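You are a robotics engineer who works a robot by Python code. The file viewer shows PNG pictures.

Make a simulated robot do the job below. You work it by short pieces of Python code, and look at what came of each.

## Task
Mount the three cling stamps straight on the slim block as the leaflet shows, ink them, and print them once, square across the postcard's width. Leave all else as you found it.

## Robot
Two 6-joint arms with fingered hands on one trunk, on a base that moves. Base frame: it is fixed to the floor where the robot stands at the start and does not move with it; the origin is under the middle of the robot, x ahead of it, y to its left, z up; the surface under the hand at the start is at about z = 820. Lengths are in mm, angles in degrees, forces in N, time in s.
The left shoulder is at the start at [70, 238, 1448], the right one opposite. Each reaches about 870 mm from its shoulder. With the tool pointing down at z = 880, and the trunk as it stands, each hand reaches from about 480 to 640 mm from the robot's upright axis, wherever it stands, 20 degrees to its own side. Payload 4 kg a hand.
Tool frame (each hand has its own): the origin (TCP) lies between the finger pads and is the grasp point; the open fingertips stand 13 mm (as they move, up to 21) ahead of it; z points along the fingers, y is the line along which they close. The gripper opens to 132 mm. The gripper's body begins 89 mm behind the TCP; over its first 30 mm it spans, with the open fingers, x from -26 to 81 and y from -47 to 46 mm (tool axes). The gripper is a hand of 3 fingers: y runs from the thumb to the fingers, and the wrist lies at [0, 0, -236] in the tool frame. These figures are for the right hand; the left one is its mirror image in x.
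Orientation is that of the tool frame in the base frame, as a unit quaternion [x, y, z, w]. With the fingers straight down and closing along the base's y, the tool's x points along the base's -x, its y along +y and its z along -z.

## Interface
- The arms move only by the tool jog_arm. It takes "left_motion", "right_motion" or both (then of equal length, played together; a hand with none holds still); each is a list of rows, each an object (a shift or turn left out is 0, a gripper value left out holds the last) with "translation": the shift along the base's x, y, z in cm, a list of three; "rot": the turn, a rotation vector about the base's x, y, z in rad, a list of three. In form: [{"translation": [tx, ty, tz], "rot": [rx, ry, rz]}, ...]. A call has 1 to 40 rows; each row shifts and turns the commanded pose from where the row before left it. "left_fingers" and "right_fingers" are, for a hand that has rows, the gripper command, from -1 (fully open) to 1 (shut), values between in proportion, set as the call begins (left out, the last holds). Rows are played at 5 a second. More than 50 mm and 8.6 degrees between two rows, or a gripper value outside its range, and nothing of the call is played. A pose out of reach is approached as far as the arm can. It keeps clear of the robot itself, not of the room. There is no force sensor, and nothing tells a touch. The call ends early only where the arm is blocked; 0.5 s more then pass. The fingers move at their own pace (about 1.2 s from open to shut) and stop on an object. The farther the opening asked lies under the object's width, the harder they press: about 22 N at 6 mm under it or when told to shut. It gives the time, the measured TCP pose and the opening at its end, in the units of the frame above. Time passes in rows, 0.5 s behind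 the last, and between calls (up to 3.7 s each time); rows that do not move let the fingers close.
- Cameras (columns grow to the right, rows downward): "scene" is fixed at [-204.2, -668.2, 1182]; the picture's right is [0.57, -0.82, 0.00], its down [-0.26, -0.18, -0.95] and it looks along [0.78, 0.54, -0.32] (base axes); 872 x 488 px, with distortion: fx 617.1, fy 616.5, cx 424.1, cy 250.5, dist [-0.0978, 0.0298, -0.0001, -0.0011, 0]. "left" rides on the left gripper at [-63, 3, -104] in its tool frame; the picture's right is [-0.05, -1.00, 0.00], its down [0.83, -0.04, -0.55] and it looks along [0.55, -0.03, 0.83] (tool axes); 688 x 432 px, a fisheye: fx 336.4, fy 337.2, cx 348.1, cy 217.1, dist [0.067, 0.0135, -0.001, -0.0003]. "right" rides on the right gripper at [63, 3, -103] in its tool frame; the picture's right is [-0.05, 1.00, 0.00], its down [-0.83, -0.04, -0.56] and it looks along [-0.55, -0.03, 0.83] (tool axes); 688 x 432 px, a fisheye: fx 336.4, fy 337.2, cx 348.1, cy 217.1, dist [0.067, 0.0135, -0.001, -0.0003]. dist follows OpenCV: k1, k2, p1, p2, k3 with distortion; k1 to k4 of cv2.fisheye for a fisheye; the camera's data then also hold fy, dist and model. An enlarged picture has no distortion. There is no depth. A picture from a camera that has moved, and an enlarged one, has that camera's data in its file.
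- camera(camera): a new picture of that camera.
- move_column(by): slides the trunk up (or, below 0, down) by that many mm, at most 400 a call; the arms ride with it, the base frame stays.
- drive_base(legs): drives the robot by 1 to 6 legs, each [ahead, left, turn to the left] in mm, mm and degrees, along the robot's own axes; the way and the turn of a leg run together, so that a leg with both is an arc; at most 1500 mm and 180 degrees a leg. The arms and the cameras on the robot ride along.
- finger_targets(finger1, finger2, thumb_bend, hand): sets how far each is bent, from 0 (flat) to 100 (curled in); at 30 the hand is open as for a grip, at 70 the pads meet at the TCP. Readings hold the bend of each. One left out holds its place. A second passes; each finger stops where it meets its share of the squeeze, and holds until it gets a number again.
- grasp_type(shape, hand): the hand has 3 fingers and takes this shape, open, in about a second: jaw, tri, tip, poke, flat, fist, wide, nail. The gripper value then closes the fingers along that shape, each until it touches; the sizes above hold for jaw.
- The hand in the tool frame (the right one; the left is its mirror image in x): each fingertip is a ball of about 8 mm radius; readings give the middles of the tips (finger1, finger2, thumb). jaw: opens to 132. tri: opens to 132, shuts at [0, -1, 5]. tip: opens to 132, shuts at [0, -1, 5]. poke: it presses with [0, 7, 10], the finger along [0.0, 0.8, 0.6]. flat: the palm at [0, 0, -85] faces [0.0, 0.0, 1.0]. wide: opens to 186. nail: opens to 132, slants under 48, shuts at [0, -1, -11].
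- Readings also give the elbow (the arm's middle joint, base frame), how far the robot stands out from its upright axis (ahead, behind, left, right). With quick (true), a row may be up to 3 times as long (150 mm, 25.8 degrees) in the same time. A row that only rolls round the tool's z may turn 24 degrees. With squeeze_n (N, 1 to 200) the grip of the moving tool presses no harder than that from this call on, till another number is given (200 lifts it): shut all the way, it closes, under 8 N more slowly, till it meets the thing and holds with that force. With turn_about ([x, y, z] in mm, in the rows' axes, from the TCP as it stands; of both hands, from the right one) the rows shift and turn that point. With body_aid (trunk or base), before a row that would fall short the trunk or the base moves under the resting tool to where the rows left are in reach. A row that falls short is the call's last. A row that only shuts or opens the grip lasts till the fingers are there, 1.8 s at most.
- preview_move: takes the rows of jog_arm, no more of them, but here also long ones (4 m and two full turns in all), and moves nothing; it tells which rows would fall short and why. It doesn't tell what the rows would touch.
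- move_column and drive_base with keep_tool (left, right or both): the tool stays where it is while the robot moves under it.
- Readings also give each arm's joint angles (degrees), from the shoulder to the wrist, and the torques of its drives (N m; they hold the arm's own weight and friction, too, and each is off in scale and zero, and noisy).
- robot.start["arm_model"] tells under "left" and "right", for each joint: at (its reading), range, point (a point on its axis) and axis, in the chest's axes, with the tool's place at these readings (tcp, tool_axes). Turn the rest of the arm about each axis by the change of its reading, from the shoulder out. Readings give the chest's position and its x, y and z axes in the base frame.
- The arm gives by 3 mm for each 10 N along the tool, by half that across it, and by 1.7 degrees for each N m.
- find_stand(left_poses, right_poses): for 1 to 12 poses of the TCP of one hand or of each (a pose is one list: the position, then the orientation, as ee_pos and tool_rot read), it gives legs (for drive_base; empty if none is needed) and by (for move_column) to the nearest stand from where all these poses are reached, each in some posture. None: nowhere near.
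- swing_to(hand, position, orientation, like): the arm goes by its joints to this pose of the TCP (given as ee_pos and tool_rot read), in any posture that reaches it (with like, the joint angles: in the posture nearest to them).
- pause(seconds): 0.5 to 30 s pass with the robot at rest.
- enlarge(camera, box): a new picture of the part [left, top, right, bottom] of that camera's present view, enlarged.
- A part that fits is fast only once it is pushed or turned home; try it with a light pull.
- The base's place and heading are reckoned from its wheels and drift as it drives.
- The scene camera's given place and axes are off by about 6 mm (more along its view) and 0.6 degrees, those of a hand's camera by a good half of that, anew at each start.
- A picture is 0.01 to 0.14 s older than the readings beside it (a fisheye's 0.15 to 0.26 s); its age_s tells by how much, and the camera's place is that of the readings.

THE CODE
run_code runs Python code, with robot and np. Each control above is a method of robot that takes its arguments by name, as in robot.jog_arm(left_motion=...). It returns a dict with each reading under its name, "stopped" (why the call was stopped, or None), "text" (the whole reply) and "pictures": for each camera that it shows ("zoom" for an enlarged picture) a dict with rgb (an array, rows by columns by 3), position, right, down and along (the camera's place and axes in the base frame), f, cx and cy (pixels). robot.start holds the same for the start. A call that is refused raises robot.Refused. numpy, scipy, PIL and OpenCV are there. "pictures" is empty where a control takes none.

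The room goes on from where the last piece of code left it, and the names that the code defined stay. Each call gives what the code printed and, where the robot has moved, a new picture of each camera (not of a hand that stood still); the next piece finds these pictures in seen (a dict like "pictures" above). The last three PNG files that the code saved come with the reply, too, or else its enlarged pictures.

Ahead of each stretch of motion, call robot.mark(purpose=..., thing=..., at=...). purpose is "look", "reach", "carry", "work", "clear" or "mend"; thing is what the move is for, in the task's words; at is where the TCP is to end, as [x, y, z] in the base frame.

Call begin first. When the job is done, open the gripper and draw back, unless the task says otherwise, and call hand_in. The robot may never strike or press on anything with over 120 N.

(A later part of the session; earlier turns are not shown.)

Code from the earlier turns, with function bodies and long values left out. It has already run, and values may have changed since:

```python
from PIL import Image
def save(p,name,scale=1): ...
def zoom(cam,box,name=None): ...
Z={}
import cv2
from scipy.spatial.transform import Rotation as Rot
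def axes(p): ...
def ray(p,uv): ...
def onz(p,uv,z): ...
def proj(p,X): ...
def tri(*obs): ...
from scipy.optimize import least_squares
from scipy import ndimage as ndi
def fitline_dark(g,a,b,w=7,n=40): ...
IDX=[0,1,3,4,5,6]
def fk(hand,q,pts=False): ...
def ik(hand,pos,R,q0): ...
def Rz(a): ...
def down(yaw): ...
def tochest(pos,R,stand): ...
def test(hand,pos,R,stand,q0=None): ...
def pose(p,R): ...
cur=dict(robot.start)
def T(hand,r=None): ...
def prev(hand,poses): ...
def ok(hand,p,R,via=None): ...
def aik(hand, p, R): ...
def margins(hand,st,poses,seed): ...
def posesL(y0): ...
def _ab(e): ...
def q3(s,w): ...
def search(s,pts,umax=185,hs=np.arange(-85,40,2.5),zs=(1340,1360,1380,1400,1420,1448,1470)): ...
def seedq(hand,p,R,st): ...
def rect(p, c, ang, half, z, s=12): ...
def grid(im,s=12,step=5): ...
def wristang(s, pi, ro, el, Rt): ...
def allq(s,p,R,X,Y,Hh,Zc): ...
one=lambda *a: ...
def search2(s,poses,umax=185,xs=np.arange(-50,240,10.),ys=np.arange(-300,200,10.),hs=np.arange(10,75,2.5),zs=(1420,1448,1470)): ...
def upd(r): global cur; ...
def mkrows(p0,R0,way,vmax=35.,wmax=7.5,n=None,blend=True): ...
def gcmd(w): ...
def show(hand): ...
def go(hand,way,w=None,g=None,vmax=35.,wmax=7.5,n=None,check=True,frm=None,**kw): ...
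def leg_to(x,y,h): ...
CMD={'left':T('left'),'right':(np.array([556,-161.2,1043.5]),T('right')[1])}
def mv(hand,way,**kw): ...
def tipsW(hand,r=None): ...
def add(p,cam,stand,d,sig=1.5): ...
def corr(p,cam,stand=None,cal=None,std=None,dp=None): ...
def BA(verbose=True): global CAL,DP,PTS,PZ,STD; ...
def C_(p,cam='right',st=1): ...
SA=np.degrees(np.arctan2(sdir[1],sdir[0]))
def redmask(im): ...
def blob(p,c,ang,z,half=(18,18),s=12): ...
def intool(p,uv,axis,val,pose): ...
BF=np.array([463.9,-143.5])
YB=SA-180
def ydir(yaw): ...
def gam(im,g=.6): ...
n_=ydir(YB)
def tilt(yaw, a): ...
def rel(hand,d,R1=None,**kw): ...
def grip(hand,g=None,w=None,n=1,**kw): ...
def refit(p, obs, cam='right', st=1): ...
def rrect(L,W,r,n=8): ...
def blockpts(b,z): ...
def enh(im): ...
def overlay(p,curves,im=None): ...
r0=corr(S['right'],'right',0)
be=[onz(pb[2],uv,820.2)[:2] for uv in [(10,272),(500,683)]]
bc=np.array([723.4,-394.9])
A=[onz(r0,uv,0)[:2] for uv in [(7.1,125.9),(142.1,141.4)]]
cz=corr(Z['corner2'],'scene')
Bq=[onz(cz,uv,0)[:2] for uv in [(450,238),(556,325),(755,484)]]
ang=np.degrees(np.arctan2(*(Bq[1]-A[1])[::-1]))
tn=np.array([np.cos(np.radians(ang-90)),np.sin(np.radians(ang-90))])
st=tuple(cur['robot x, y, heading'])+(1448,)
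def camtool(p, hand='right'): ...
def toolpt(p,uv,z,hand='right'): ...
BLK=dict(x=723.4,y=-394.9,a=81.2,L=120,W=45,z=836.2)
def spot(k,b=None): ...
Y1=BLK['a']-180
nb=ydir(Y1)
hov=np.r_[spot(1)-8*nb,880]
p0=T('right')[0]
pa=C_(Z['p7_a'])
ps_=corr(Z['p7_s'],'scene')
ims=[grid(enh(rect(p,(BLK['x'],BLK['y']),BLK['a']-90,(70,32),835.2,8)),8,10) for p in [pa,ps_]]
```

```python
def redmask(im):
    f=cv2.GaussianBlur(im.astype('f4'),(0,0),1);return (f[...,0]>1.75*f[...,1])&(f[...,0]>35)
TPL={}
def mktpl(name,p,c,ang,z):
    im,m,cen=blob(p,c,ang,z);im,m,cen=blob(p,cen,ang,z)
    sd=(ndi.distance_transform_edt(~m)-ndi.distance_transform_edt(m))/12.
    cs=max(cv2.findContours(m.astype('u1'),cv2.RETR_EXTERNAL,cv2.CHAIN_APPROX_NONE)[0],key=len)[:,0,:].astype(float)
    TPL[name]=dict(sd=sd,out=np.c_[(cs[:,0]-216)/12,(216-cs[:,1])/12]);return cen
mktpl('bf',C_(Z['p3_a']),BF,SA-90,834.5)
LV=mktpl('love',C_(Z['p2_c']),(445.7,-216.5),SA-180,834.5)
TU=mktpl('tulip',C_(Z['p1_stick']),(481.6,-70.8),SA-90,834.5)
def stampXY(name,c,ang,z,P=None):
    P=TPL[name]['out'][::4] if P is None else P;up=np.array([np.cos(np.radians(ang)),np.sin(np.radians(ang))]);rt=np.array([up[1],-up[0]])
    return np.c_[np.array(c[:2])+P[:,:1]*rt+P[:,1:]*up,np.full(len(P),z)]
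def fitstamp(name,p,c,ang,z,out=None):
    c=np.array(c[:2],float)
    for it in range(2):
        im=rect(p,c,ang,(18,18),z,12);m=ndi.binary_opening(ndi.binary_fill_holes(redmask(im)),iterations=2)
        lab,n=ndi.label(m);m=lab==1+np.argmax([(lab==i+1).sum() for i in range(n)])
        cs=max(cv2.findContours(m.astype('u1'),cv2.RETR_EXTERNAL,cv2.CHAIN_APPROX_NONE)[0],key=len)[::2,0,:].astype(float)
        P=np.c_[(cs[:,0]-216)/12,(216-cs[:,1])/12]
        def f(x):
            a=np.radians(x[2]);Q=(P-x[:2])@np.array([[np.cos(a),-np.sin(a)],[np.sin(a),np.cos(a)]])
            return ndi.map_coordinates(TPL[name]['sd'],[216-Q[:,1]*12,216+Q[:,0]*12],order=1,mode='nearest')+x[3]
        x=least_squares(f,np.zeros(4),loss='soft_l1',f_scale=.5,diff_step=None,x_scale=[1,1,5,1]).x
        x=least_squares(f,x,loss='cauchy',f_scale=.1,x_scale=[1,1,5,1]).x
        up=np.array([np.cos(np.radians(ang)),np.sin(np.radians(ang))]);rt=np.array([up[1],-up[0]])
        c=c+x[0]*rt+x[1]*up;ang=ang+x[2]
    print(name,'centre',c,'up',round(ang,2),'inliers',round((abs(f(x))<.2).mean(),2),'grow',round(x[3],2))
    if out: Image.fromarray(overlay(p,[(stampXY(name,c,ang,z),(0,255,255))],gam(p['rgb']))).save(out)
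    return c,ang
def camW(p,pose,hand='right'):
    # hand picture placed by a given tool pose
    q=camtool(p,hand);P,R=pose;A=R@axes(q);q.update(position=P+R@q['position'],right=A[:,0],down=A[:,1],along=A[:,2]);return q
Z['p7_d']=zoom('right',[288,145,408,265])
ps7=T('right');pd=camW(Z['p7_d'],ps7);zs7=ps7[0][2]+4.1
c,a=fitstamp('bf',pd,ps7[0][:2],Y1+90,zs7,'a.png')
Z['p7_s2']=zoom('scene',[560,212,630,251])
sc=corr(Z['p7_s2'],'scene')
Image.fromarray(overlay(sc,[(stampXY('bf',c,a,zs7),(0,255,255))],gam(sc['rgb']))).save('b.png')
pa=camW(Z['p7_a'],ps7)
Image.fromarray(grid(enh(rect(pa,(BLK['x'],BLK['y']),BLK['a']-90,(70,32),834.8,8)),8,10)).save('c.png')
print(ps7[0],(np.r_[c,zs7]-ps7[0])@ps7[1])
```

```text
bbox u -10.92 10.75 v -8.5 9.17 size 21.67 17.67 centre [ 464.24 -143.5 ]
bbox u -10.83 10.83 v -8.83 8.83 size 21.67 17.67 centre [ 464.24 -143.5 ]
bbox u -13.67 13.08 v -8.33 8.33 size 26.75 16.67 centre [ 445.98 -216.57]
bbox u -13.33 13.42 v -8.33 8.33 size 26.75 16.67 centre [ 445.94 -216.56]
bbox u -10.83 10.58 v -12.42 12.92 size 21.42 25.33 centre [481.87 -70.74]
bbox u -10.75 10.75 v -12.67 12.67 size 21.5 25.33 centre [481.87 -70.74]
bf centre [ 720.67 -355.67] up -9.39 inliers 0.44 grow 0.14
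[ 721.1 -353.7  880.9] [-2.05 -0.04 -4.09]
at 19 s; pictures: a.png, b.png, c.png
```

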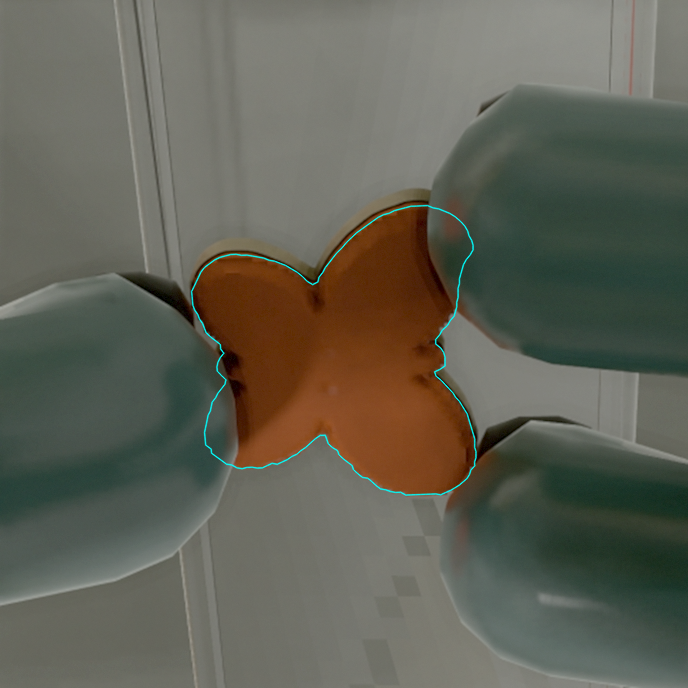

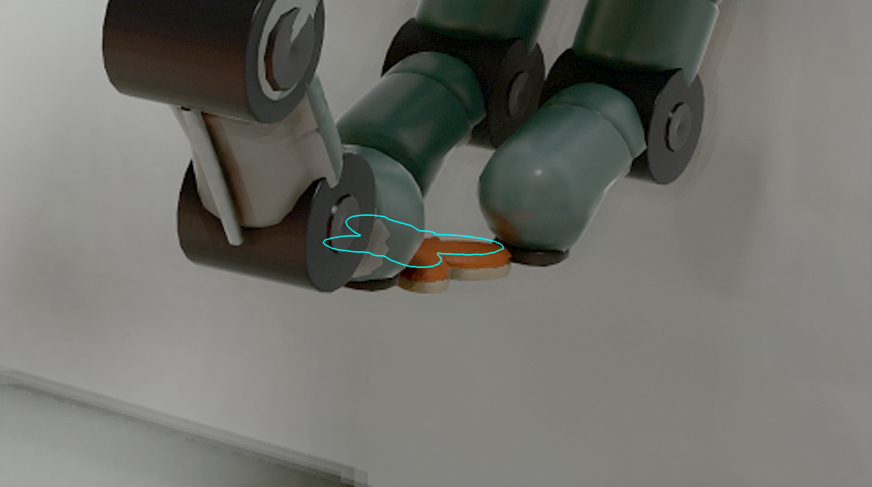

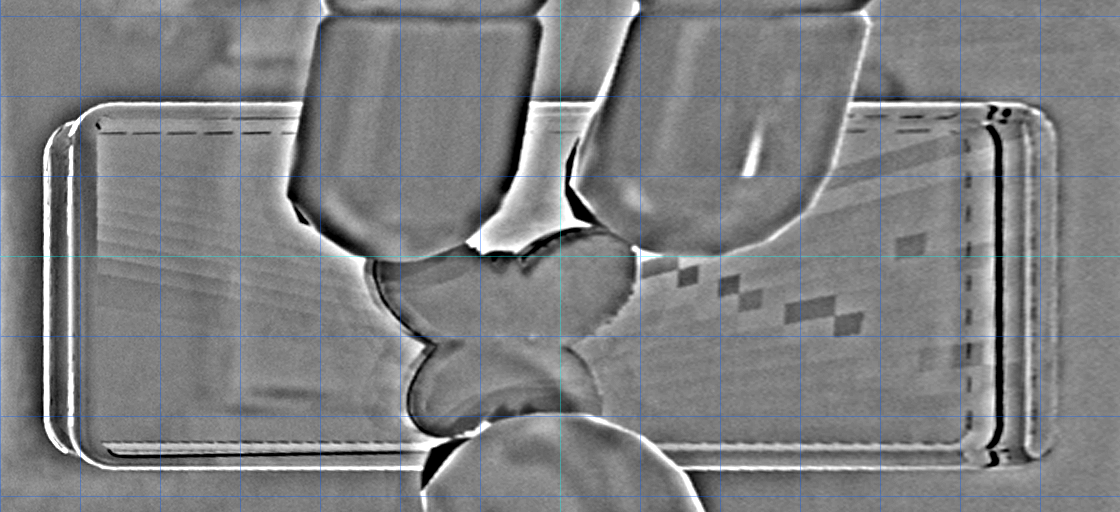

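```python
def uvdir(a): return np.array([np.sin(np.radians(a)),-np.cos(np.radians(a))]),np.array([np.cos(np.radians(a)),np.sin(np.radians(a))])
rt,up=uvdir(BLK['a']-90)
bc7=np.array([BLK['x'],BLK['y']])+0.3*rt-3.7*up
SP=40.2
goal=bc7-SP*rt;print(bc7,goal,goal-c)
r=rel('right',np.r_[goal-c,-41],tilt(Y1+0.8,1.0),vmax=14)
P8_read=dict(cur)
def look_place(name,upang,dz=4.1,box=(288,145,408,265),sbox=(560,235,630,274),wide=(200,70,500,370),tag='p8'):
    ps=T('right');Z[tag+'d']=zoom('right',list(box));Z[tag+'a']=zoom('right',list(wide));Z[tag+'s']=zoom('scene',list(sbox))
    zs=ps[0][2]+dz;c,a=fitstamp(name,camW(Z[tag+'d'],ps),ps[0][:2],upang,zs,'a.png')
    sc=corr(Z[tag+'s'],'scene');Image.fromarray(overlay(sc,[(stampXY(name,c,a,zs),(0,255,255))],gam(sc['rgb']))).save('b.png')
    pa=camW(Z[tag+'a'],ps)
    Image.fromarray(grid(enh(rect(pa,bc7,BLK['a']-90,(70,32),834.8,8)),8,10)).save('c.png')
    print('stamp in block frame',(c-bc7)@rt,(c-bc7)@up,'angle',a-(BLK['a']-90));return c,a
c,a=look_place('bf',Y1+90)
```

```text
[ 719.7  -394.63] [ 725.85 -354.9 ] [5.18 0.77]
right pos [ 728.1 -353.1  838.9] yaw -98.19 z axis [0.0173, 0.0044, -0.9998] w 11.2 tips [[11.5, 13.5, -10.5], [-11.6, 13.9, -9.9], [-0.8, -15.2, -12.1]] q [-8.5, 50.0, 0.0, 56.9, 59.1, -60.6, 24.2] chest [70.9, -106.4, 1447.3] t 20.0
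bf centre [ 727.67 -355.02] up -8.54 inliers 0.66 grow 0.13
stamp in block frame -40.361239242528214 1.81452953939046 angle 0.2587471092893381
at 20 s; pictures: scene, right, a.png, b.png, c.png
```

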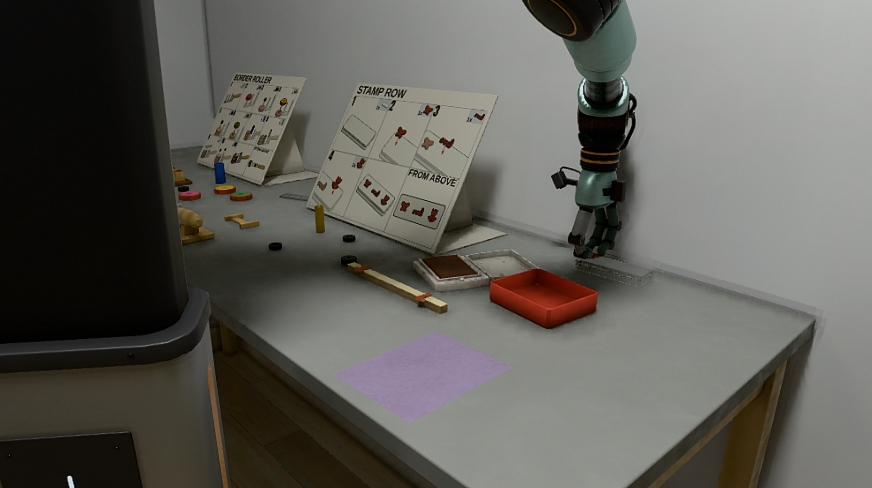

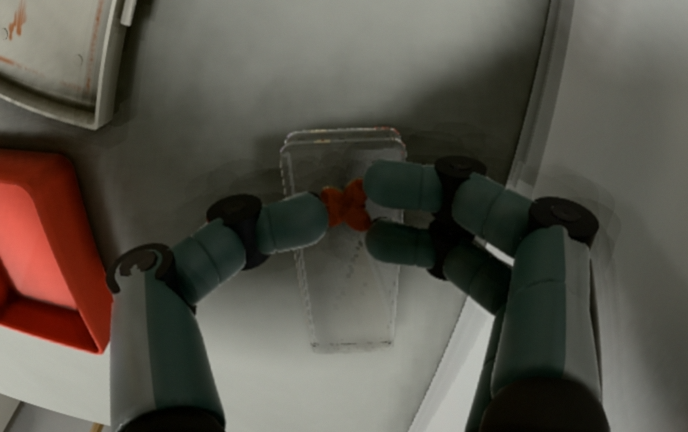

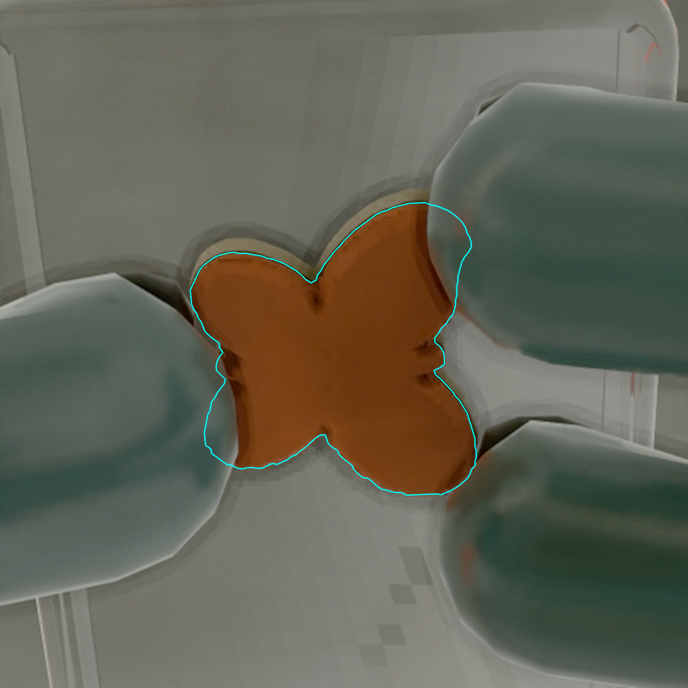

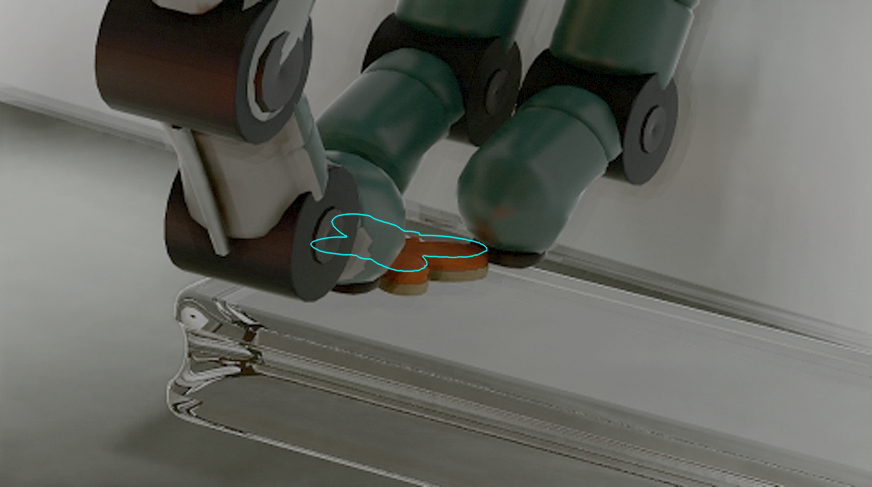

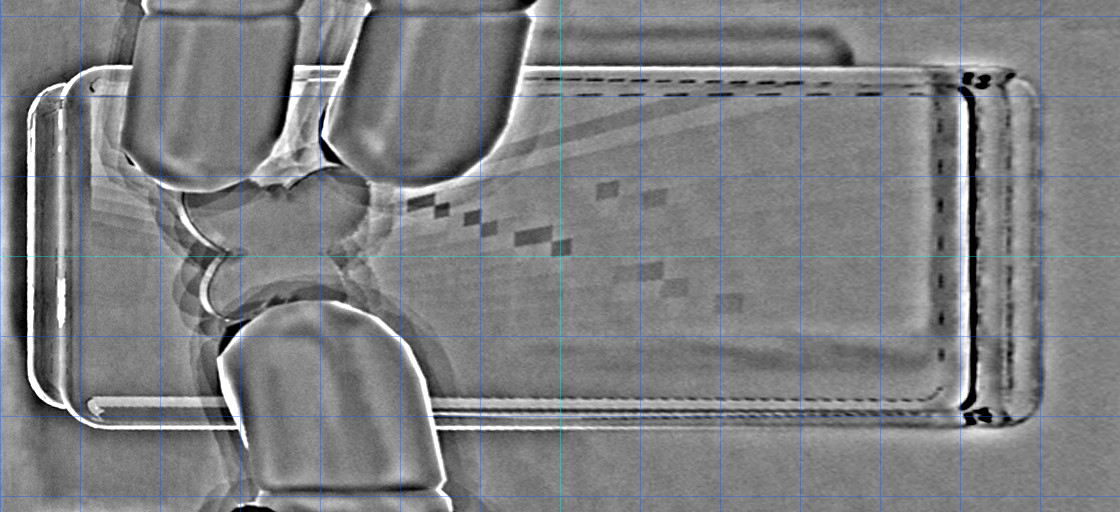

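```python
bc8=bc7-1.05*rt+1.1*up
sc=corr(Z['p8s'],'scene')
def zat(p,uv,c,nrm,off):
    o,d=ray(p,uv);t=((c[:2]-o[:2])@nrm+off)/(d[:2]@nrm);return (o+d*t)[2]
im=cv2.resize(gam(sc['rgb']),None,fx=1.5,fy=1.5,interpolation=cv2.INTER_CUBIC)
q=dict(sc);q.update(rgb=im,f=sc['f']*1.5,cx=(sc['cx']+.5)*1.5-.5,cy=(sc['cy']+.5)*1.5-.5)
b8=dict(x=bc8[0],y=bc8[1],a=BLK['a'],L=121.5,W=44.3)
Image.fromarray(overlay(q,[(blockpts(b8,835.9),(0,255,0)),(blockpts(b8,820.5),(0,255,0)),(stampXY('bf',c,a,839.5),(0,255,255))])).save('a.png')
print('far top',[zat(sc,uv,bc8,up,22) for uv in [(620,297),(800,337)]],'near bottom',[zat(sc,uv,bc8,up,-22) for uv in [(220,428),(420,484)]])
```

```text
far top [np.float64(835.6180672529201), np.float64(836.3872984045007)] near bottom [np.float64(820.0683393891234), np.float64(819.9603396439996)]
at 20 s; pictures: a.png
```

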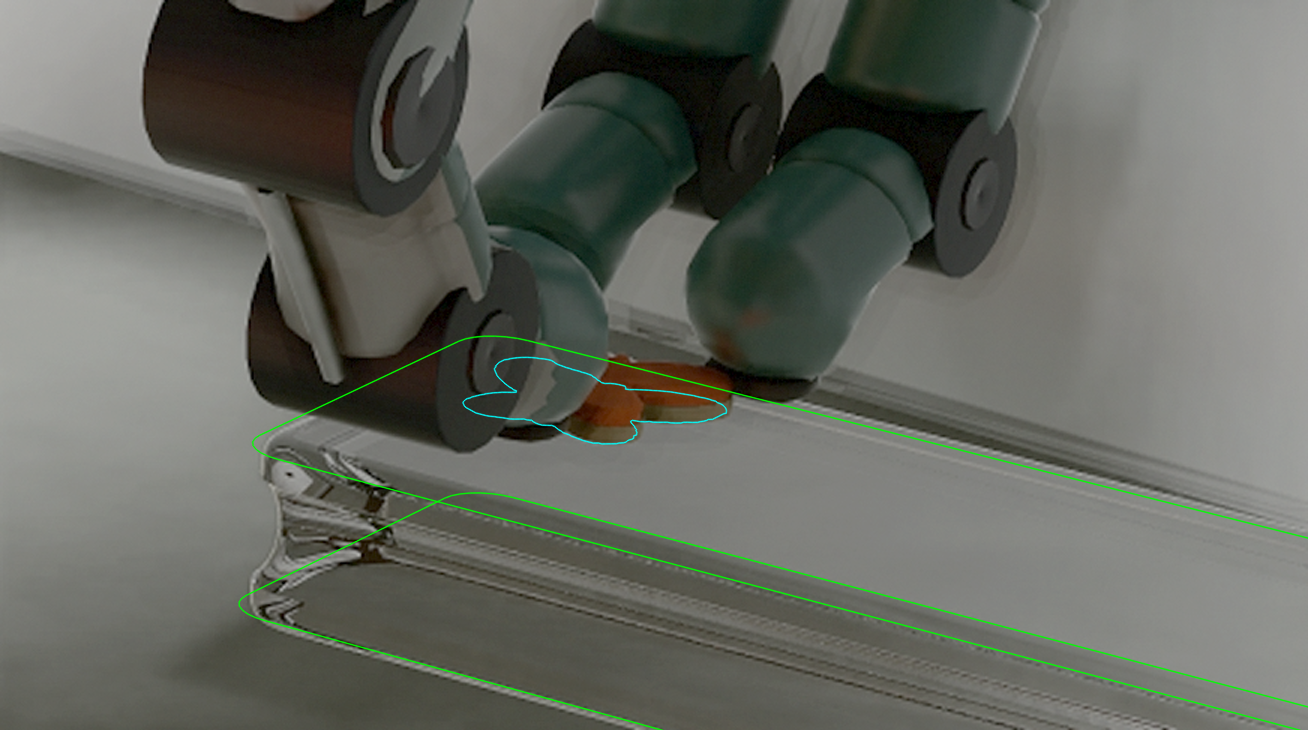

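```python
p,R=T('right');d2=-1.5*rt-0.7*up;R1=Rz(-0.25)@R
r=go('right',[(p+np.r_[d2,-1.5],R1),(p+np.r_[d2,-4.5],R1)],n=3)
c,a=look_place('bf',Y1+90,dz=3.2,tag='p9')
```

```text
right pos [ 727.4 -353.   836.1] yaw -98.19 z axis [0.0228, 0.0012, -0.9997] w 11.7 tips [[12.3, 14.1, -11.3], [-11.5, 13.7, -10.7], [-0.8, -15.2, -12.1]] q [-8.0, 49.4, 0.0, 56.1, 58.5, -60.4, 23.9] chest [69.0, -106.7, 1448.2] t 20.8
bf centre [ 726.79 -355.7 ] up -8.58 inliers 0.66 grow 0.05
stamp in block frame -39.55797594255791 1.051787657496223 angle 0.22342623593629973
at 21 s; pictures: scene, a.png, b.png, c.png
```

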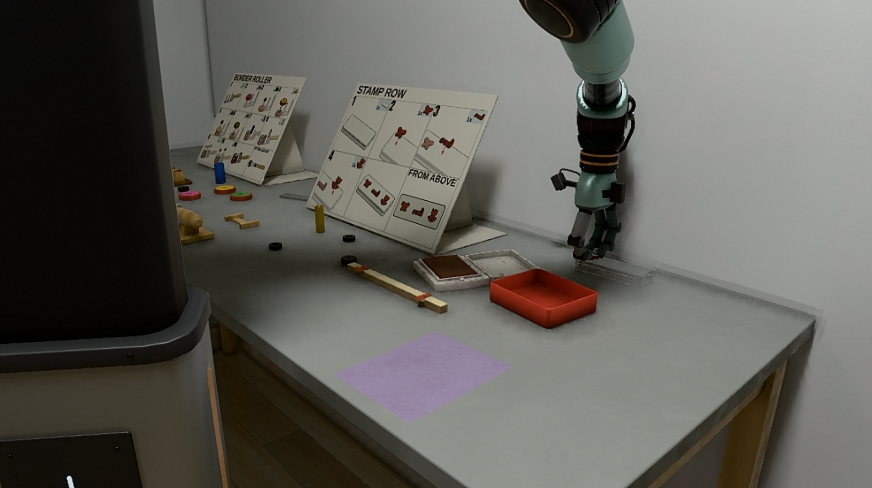

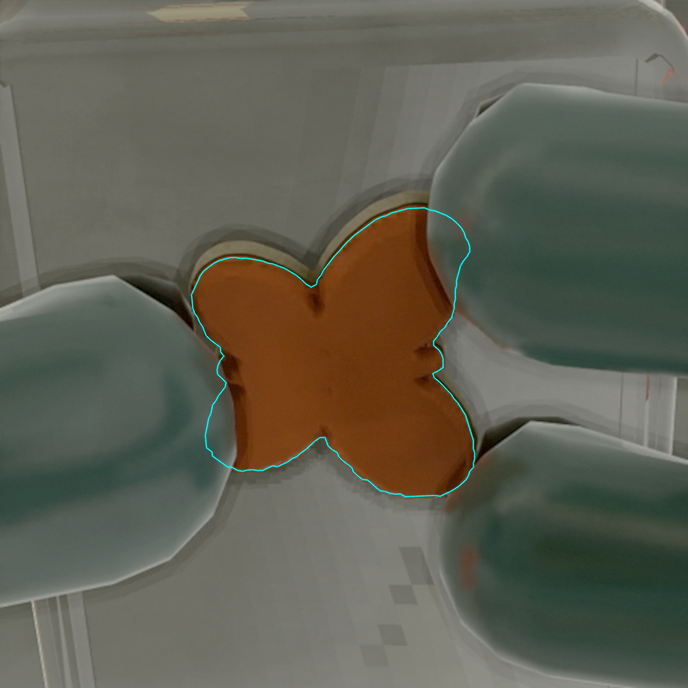

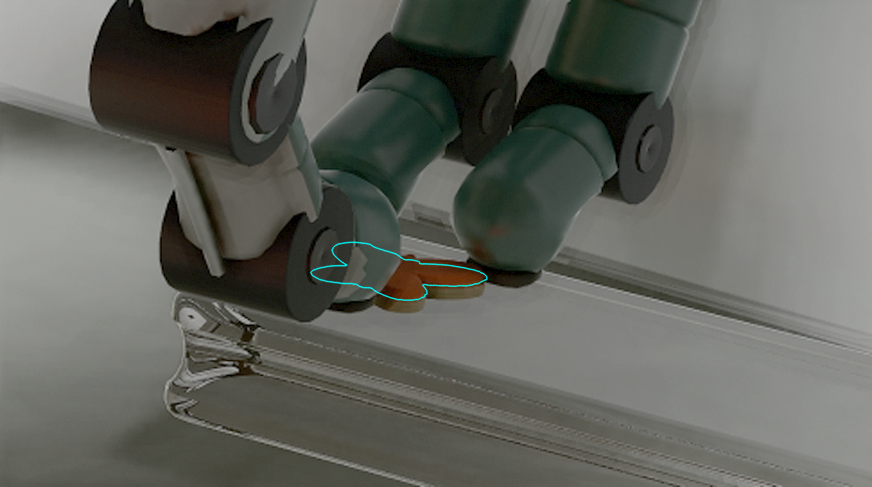

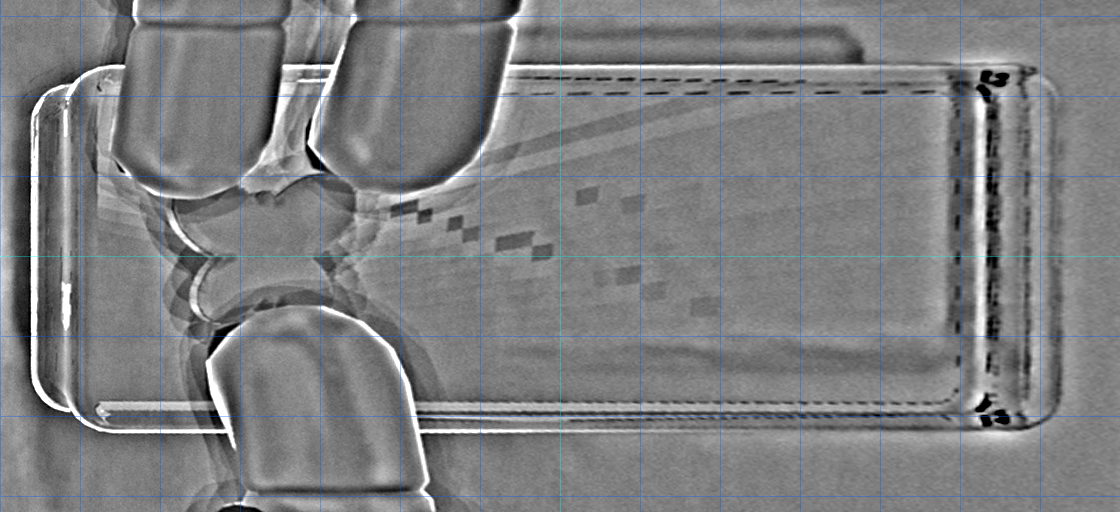

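```python
robot.mark(purpose='clear',thing='butterfly stamp',at=[727,-353,837])
r=grip('right',w=19,n=2)
robot.mark(purpose='work',thing='press the butterfly stamp on the block',at=[711,-363,834])
p,R=T('right');c_bf=c.copy()
# finger 1 (tool x=+12, y=+15) over the stamp's middle
off=R@np.array([11.5-(-2.2),15.0,0]);off[2]=0
r=go('right',[(p+[0,0,7],R),(p-off+[0,0,8],R)],n=4)
Z['p10s']=zoom('scene',[560,235,630,274]);Image.fromarray(gam(Z['p10s']['rgb'])).save('b.png')
Z['p10a']=zoom('right',[290,110,450,270]);Image.fromarray(gam(Z['p10a']['rgb'])).save('a.png')
```

```text
right pos [ 727.1 -351.8  834.7] yaw -98.19 z axis [0.0228, 0.0012, -0.9997] w 18.7 tips [[12.5, 17.6, -10.7], [-11.9, 17.7, -10.5], [-0.2, -18.9, -11.4]] q [-7.9, 49.3, 0.0, 56.0, 58.4, -60.4, 23.8] chest [69.5, -106.8, 1448.1] t 22.1
right pos [ 709.8 -362.9  844.5] yaw -98.03 z axis [0.0186, 0.0029, -0.9998] w 18.4 tips [[12.5, 17.6, -10.7], [-11.9, 17.7, -10.5], [-0.2, -18.9, -11.4]] q [-15.7, 52.8, 0.0, 62.9, 62.4, -58.4, 27.8] chest [69.5, -106.1, 1447.9] t 23.4
at 23 s; pictures: scene, right, b.png, a.png
```

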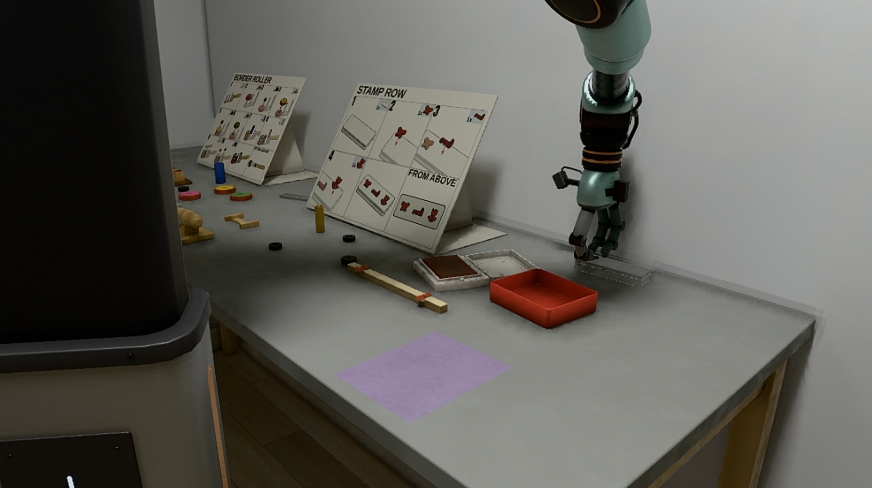

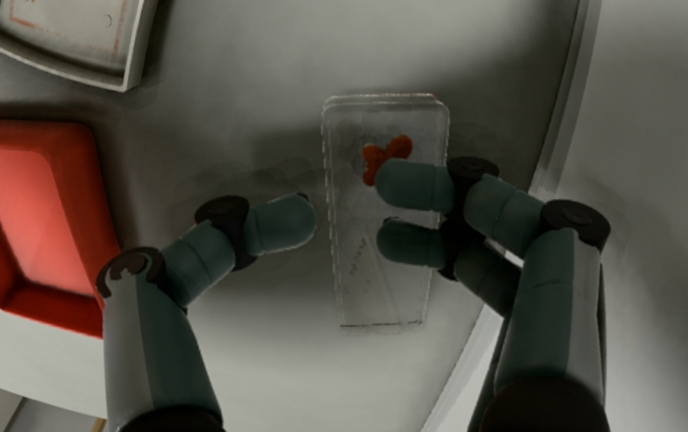

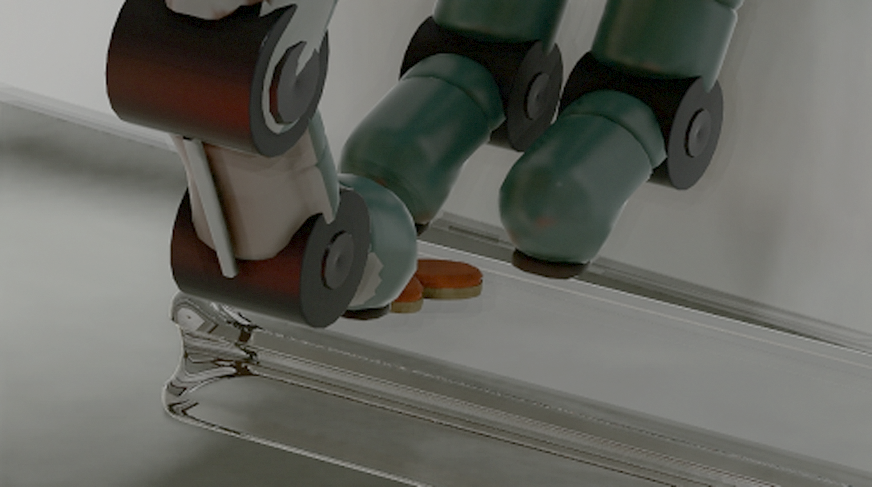

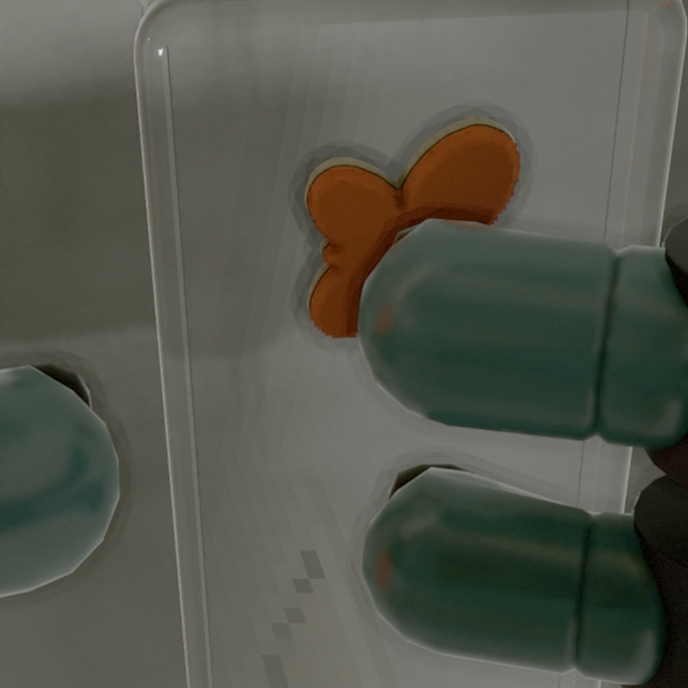

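```python
q0=cur['right_joint torques']
p,R=T('right')
r=go('right',[(p+[0,0,-10],R)],n=4,squeeze_n=200)
print(q0,cur['right_joint torques'])
Z['p11s']=zoom('scene',[560,235,630,274]);Image.fromarray(gam(Z['p11s']['rgb'])).save('b.png')
Z['p11a']=zoom('right',[290,110,450,270]);Image.fromarray(gam(Z['p11a']['rgb'])).save('a.png')
```

```text
right pos [ 711.  -363.6  835.3] yaw -98.12 z axis [0.0243, 0.0025, -0.9997] w 19.4 tips [[12.3, 17.8, -12.7], [-11.9, 17.7, -10.5], [-0.2, -18.9, -11.4]] q [-13.5, 51.1, 0.0, 60.0, 61.2, -58.0, 25.7] chest [68.5, -106.2, 1447.1] t 24.4
[3.04, 13.47, 0.84, 2.24, 0.01, 0.05, -0.02] [1.73, 8.9, 0.8, 1.29, 0.14, -0.43, -0.03]
at 24 s; pictures: scene, right, b.png, a.png
```

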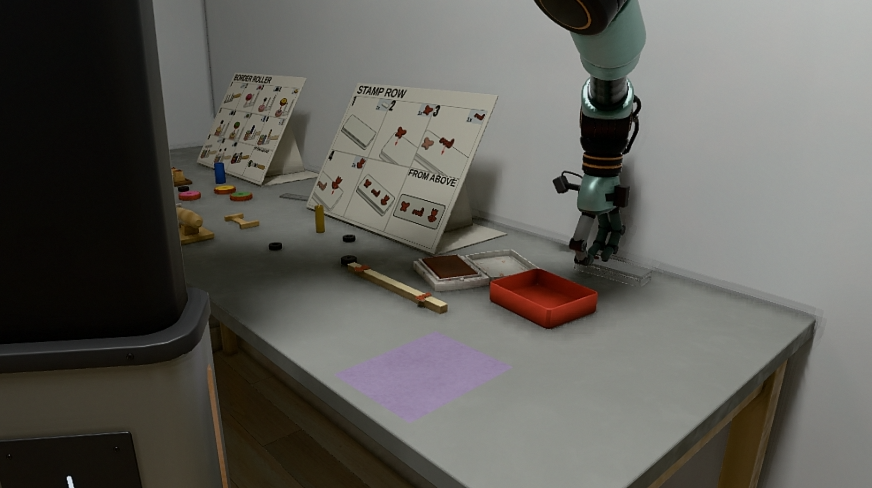

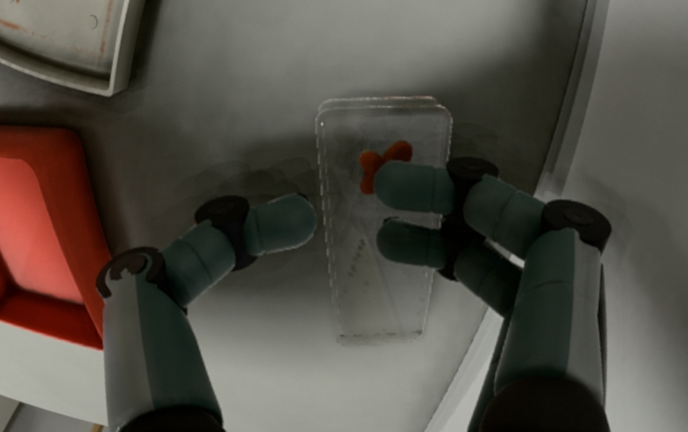

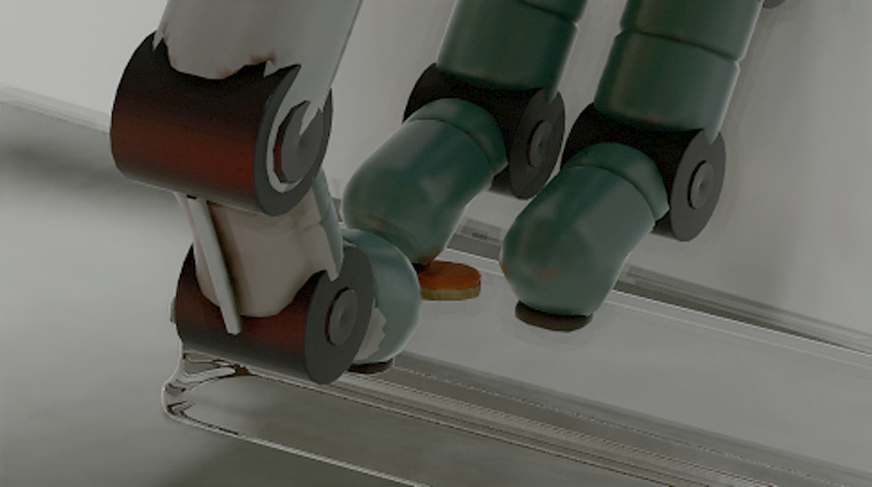

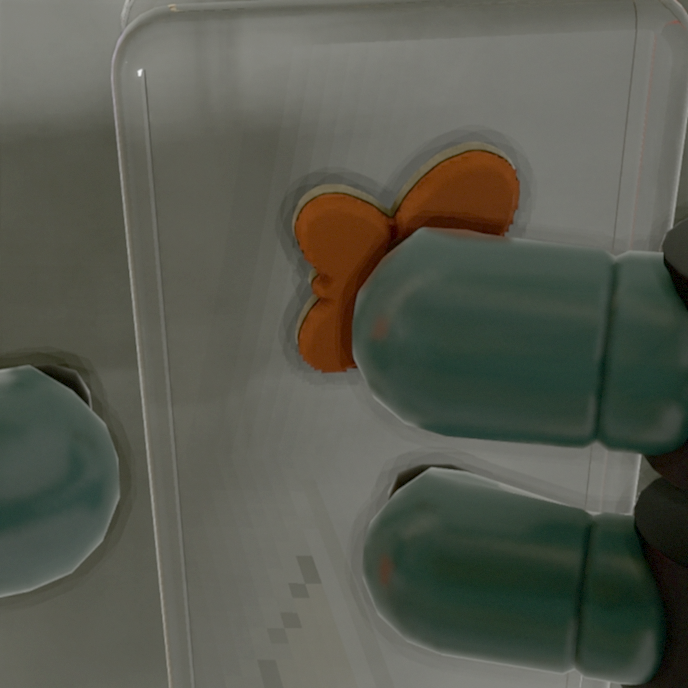

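```python
def jacF(hand,q):
    J=np.zeros((3,6));p0=fk(hand,q)[0]
    for k,i in enumerate(IDX):
        qq=np.array(q,float);qq[i]+=.01;J[:,k]=(fk(hand,qq)[0]-p0)/np.radians(.01)/1000
    return J
J=jacF('right',cur['right_joint angles']);print('dz/dq',J[2])
print('force',-(np.array(cur['right_joint torques'])-q0)[IDX]@J[2]/(J[2]@J[2]))
r=rel('right',[0,0,-3],n=3)
print('force',-(np.array(cur['right_joint torques'])-q0)[IDX]@J[2]/(J[2]@J[2]))
Z['p12s']=zoom('scene',[560,235,630,274]);Image.fromarray(gam(Z['p12s']['rgb'])).save('b.png')
```

```text
dz/dq [ 0.21  0.39  0.12 -0.    0.01  0.  ]
force 10.368518715702738
right pos [ 712.4 -362.9  835.7] yaw -98.12 z axis [0.0301, 0.005, -0.9995] w 19.7 tips [[11.5, 16.0, -13.0], [-11.9, 17.7, -10.5], [-0.2, -18.9, -11.4]] q [-13.5, 51.1, 0.0, 59.7, 61.3, -57.6, 25.5] chest [67.8, -106.0, 1448.6] t 25.4
force 14.140879347413563
at 25 s; pictures: scene, b.png
```

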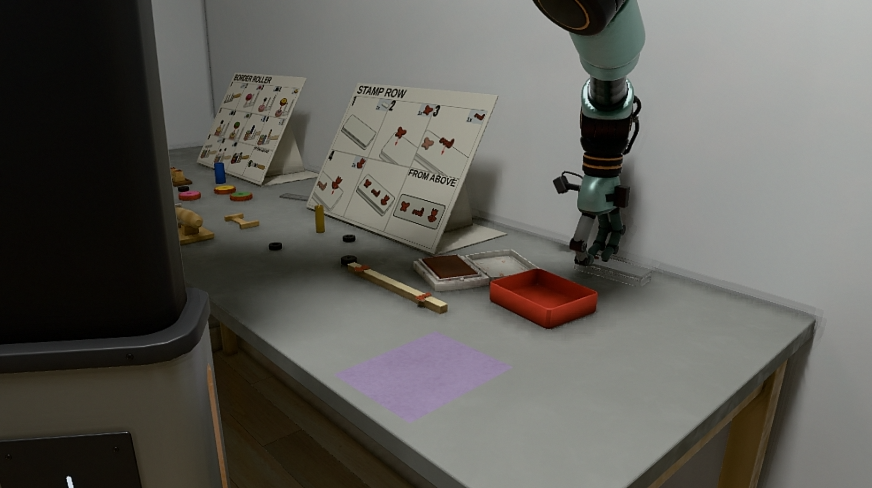

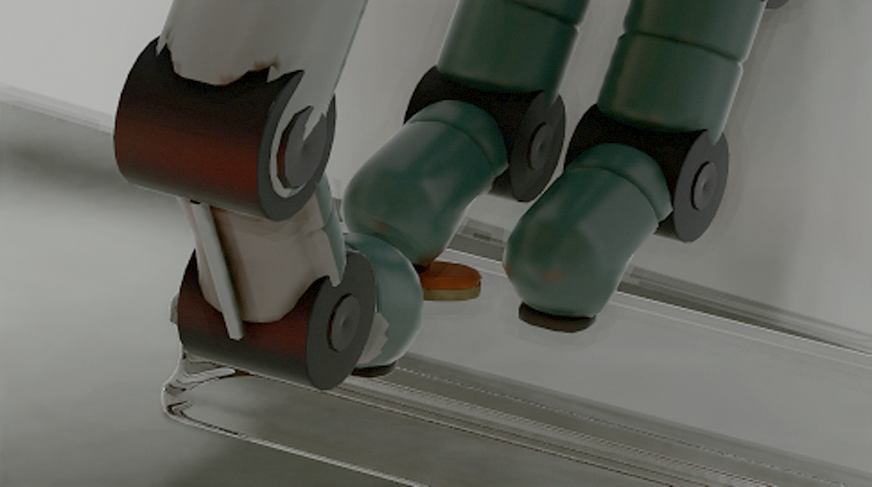

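```python
CMD['right']=(T('right')[0]+[-1.2,0,-4.6],tilt(-98.1,1.05))
def mv(hand,way,gain=0.6,**kw):
    r=go(hand,way,frm=CMD[hand],**kw)
    if r is not None:
        tp,tR=np.array(way[-1][0],float),way[-1][1];p,R=T(hand);e=Rot.from_matrix(R@tR.T).as_rotvec()
        print(' err',p-tp,np.degrees(e))
        CMD[hand]=(tp+gain*(p-tp),Rot.from_rotvec(e*gain).as_matrix()@tR)
        if r.get('stopped'): CMD[hand]=T(hand)
    return r
def step(hand,d,R1=None,gain=0.3,**kw):
    p,R=CMD[hand];return mv(hand,[(p+np.array(d,float),R if R1 is None else R1)],gain=gain,**kw)
YL=SA-90;rl,ul=uvdir(SA-180)
gl=LV-0.8*n_-1.3*rl-3.75*ul;print(gl)
robot.mark(purpose='reach',thing='love stamp',at=[*map(float,gl),829.5])
p,R=CMD['right']
r=mv('right',[(p+[0,0,22],R),(p+[-25,8,55],tilt(-90,1)),(np.r_[gl+[55,-30],885],tilt(-28,1)),(np.r_[gl,862],tilt(YL,1)),(np.r_[gl,839],tilt(YL,1))],w=14,vmax=32)
Z['l1a']=zoom('right',[278,130,418,270]);Image.fromarray(gam(Z['l1a']['rgb'])).save('a.png')
Z['l1s']=zoom('scene',[392,275,462,314]);Image.fromarray(gam(Z['l1s']['rgb'])).save('b.png')
Z['l1b']=zoom('scene',[570,245,660,295]);Image.fromarray(gam(Z['l1b']['rgb'])).save('c.png')
```

```text
[ 447.33 -213.04]
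right pos [ 447.6 -212.8  839.8] yaw -13.9 z axis [-0.0005, 0.0121, -0.9999] w 13.5 tips [[11.9, 14.5, -11.0], [-12.2, 15.0, -11.6], [-0.4, -15.9, -12.0]] q [-39.8, 27.1, 0.0, 111.8, 22.3, -69.4, -21.5] chest [68.6, -106.1, 1447.7] t 28.9
 err [0.27 0.24 0.8 ] [-0.27  0.27  0.  ]
at 29 s; pictures: scene, right, a.png, b.png, c.png
```

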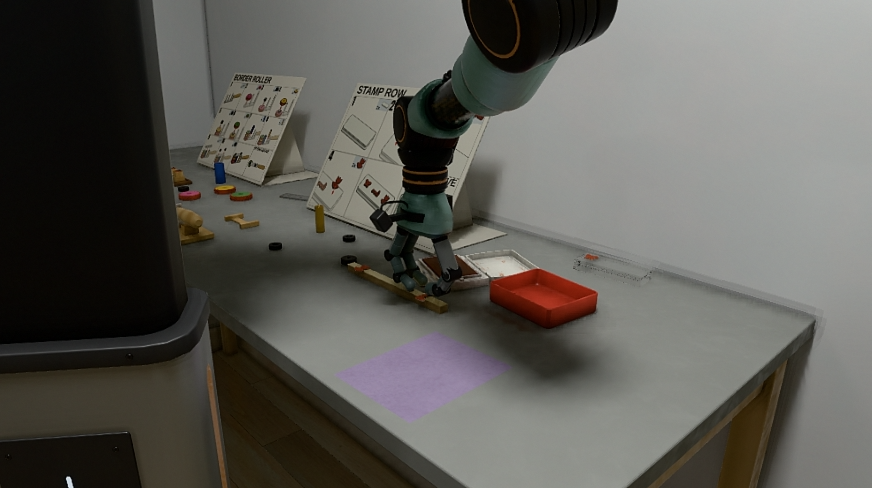

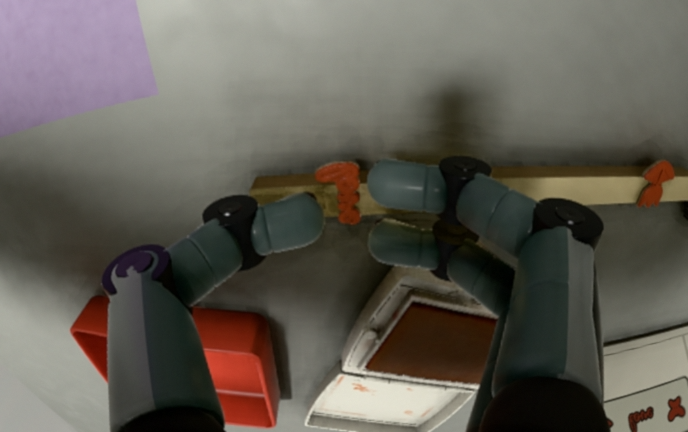

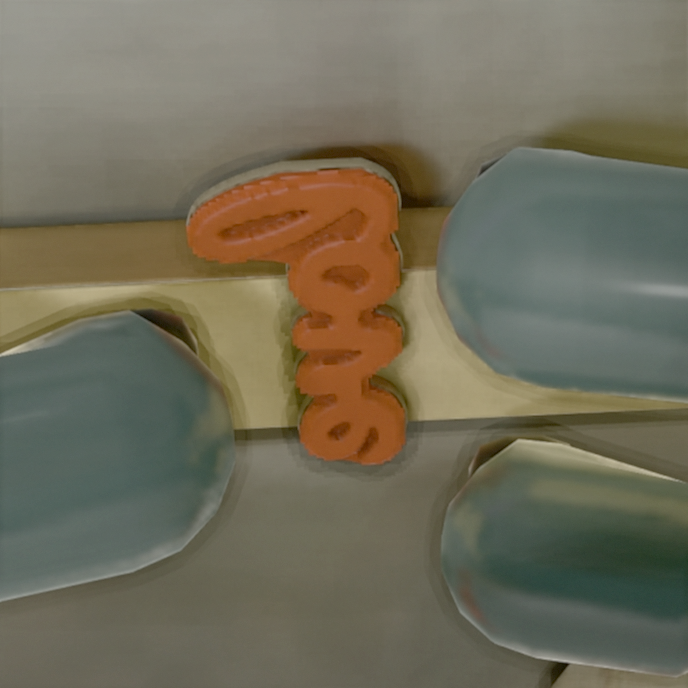

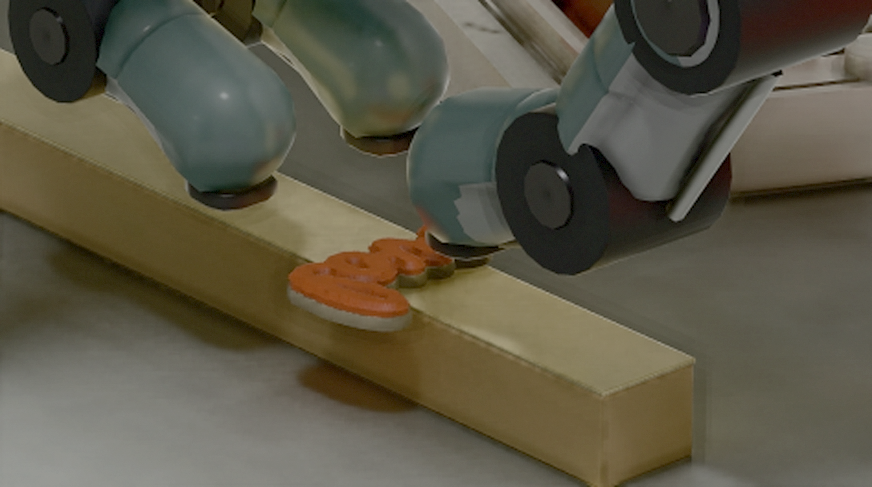

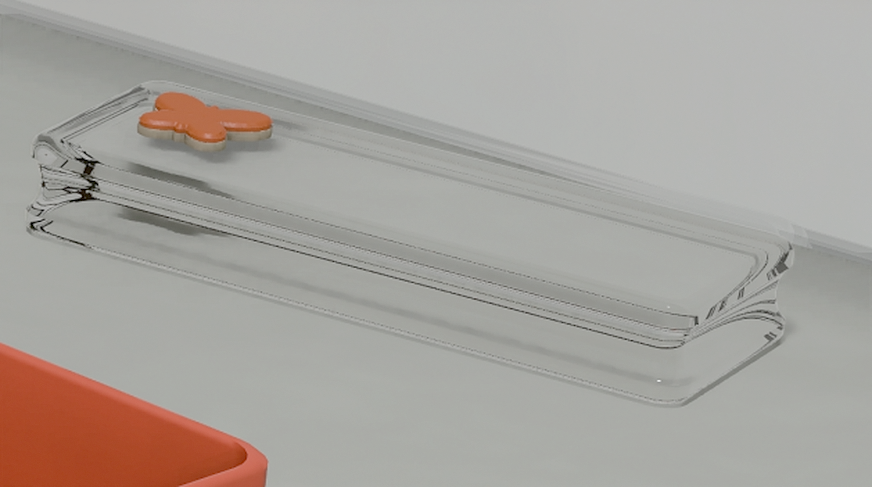

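```python
def joint(ph,psc,name,c0,ang,hb,sb,nl):
    ps=T('right');sc=corr(psc,'scene');ct=camtool(ph)
    Bt=np.array([onz(ct,uv,z) for uv,z in zip(hb,(-11.4,-11.4,-12.2))]);print('balls in tool',Bt)
    zst=PZ['stick']+2.4
    c,a=fitstamp(name,camW(ph,ps),c0,ang,zst,'a.png');uvc=proj(camW(ph,ps),[*c,zst])[0]
    def f(d):
        q=(ps[0]+d,ps[1])
        return np.r_[((proj(sc,q[0]+Bt@q[1].T)-np.array(sb))/4).ravel(),(onz(camW(ph,q),uvc,zst)[:2]-c0)/.4,d/2]
    s=least_squares(f,np.zeros(3));d=s.x;print('hand offset',d,'res',s.fun[:8])
    q=(ps[0]+d,ps[1]);c=onz(camW(ph,q),uvc,zst)[:2];B=q[0]+Bt@q[1].T;mid=((B[0]+B[1])/2+B[2])/2
    print('ball heights',B[:,2]-PZ['stick'])
    for b,uv in zip(B,nl):
        o,dd=ray(sc,uv);h=dd[:2]/np.linalg.norm(dd[:2]);t=((b[:2]-o[:2])@h-4.5)/(dd[:2]@h);print(' nail low over stick',round((o+dd*t)[2]-PZ['stick'],2))
    r_,u_=uvdir(a);print('pinch middle in stamp frame',(mid[:2]-c)@r_,(mid[:2]-c)@u_)
    return c,a,mid
sc=corr(Z['l1s'],'scene');sh=np.mean([onz(sc,(604,396),PZ['stick'])-PTS['RN'],onz(sc,(694,358),PZ['stick'])-PTS['RF']],0);print('stick end shift',sh,onz(sc,(604,396),PZ['stick'])-PTS['RN'])
c,a,mid=joint(Z['l1a'],Z['l1s'],'love',LV+sh[:2],SA-180,[(564,270),(554,551),(114,447)],[(227,128),(385,72),(478,178)],[(225,209),(378,155),(465,259)])
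```

```text
stick end shift [-0.41 -0.03  0.03] [-0.67 -0.3   0.06]
balls in tool [[ 10.66  15.65 -11.4 ]
 [-12.87  15.55 -11.4 ]
 [ -1.57 -15.8  -12.2 ]]
love centre [ 449.2  -216.46] up -103.53 inliers 0.62 grow -0.06
hand offset [-2.43 -0.51 -2.11] res [-1.33 -0.45 -1.51  0.9   2.73 -0.48  0.28  0.05]
ball heights [17.34 17.26 17.73]
 nail low over stick 9.12
 nail low over stick 9.28
 nail low over stick 9.67
pinch middle in stamp frame -0.15673374851001948 -2.818171531271837
at 29 s; pictures: a.png
```

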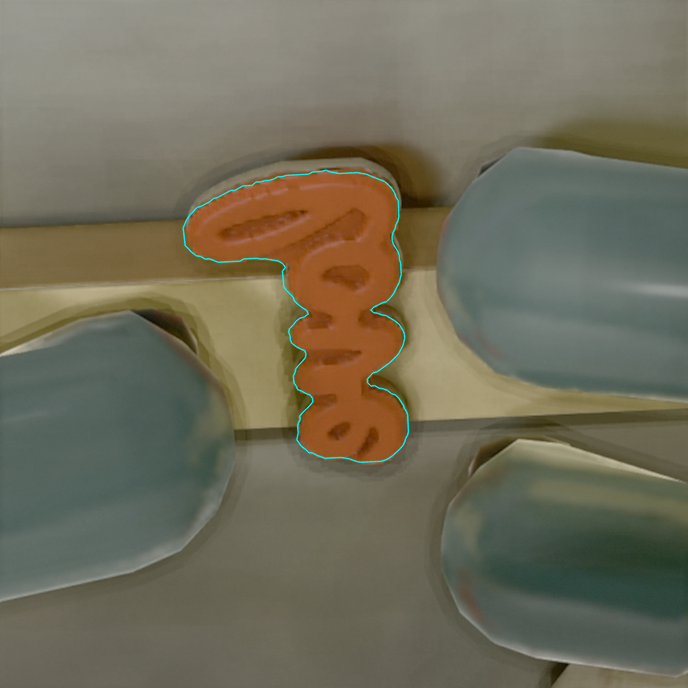

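```python
p,R=CMD['right'];d2=-1.0*rl-0.9*ul;R1=tilt(YL+0.35,1.0)
r=mv('right',[(p+np.r_[d2,-4],R1),(p+np.r_[d2,-9.5],R1)],n=3,gain=.3)
Z['l2a']=zoom('right',[278,130,418,270]);Image.fromarray(gam(Z['l2a']['rgb'])).save('a.png')
Z['l2s']=zoom('scene',[392,275,462,314]);Image.fromarray(gam(Z['l2s']['rgb'])).save('b.png')
```

```text
right pos [ 447.4 -212.1  829.5] yaw -14.01 z axis [-0.0005, 0.0121, -0.9999] w 13.5 tips [[11.9, 14.5, -11.0], [-12.2, 15.0, -11.6], [-0.4, -15.9, -12.0]] q [-38.9, 25.9, 0.0, 109.7, 21.7, -68.6, -22.8] chest [68.1, -106.1, 1447.7] t 29.8
 err [-1.28  0.16 -0.48] [-0.28  0.27 -0.46]
at 30 s; pictures: scene, right, a.png, b.png
```

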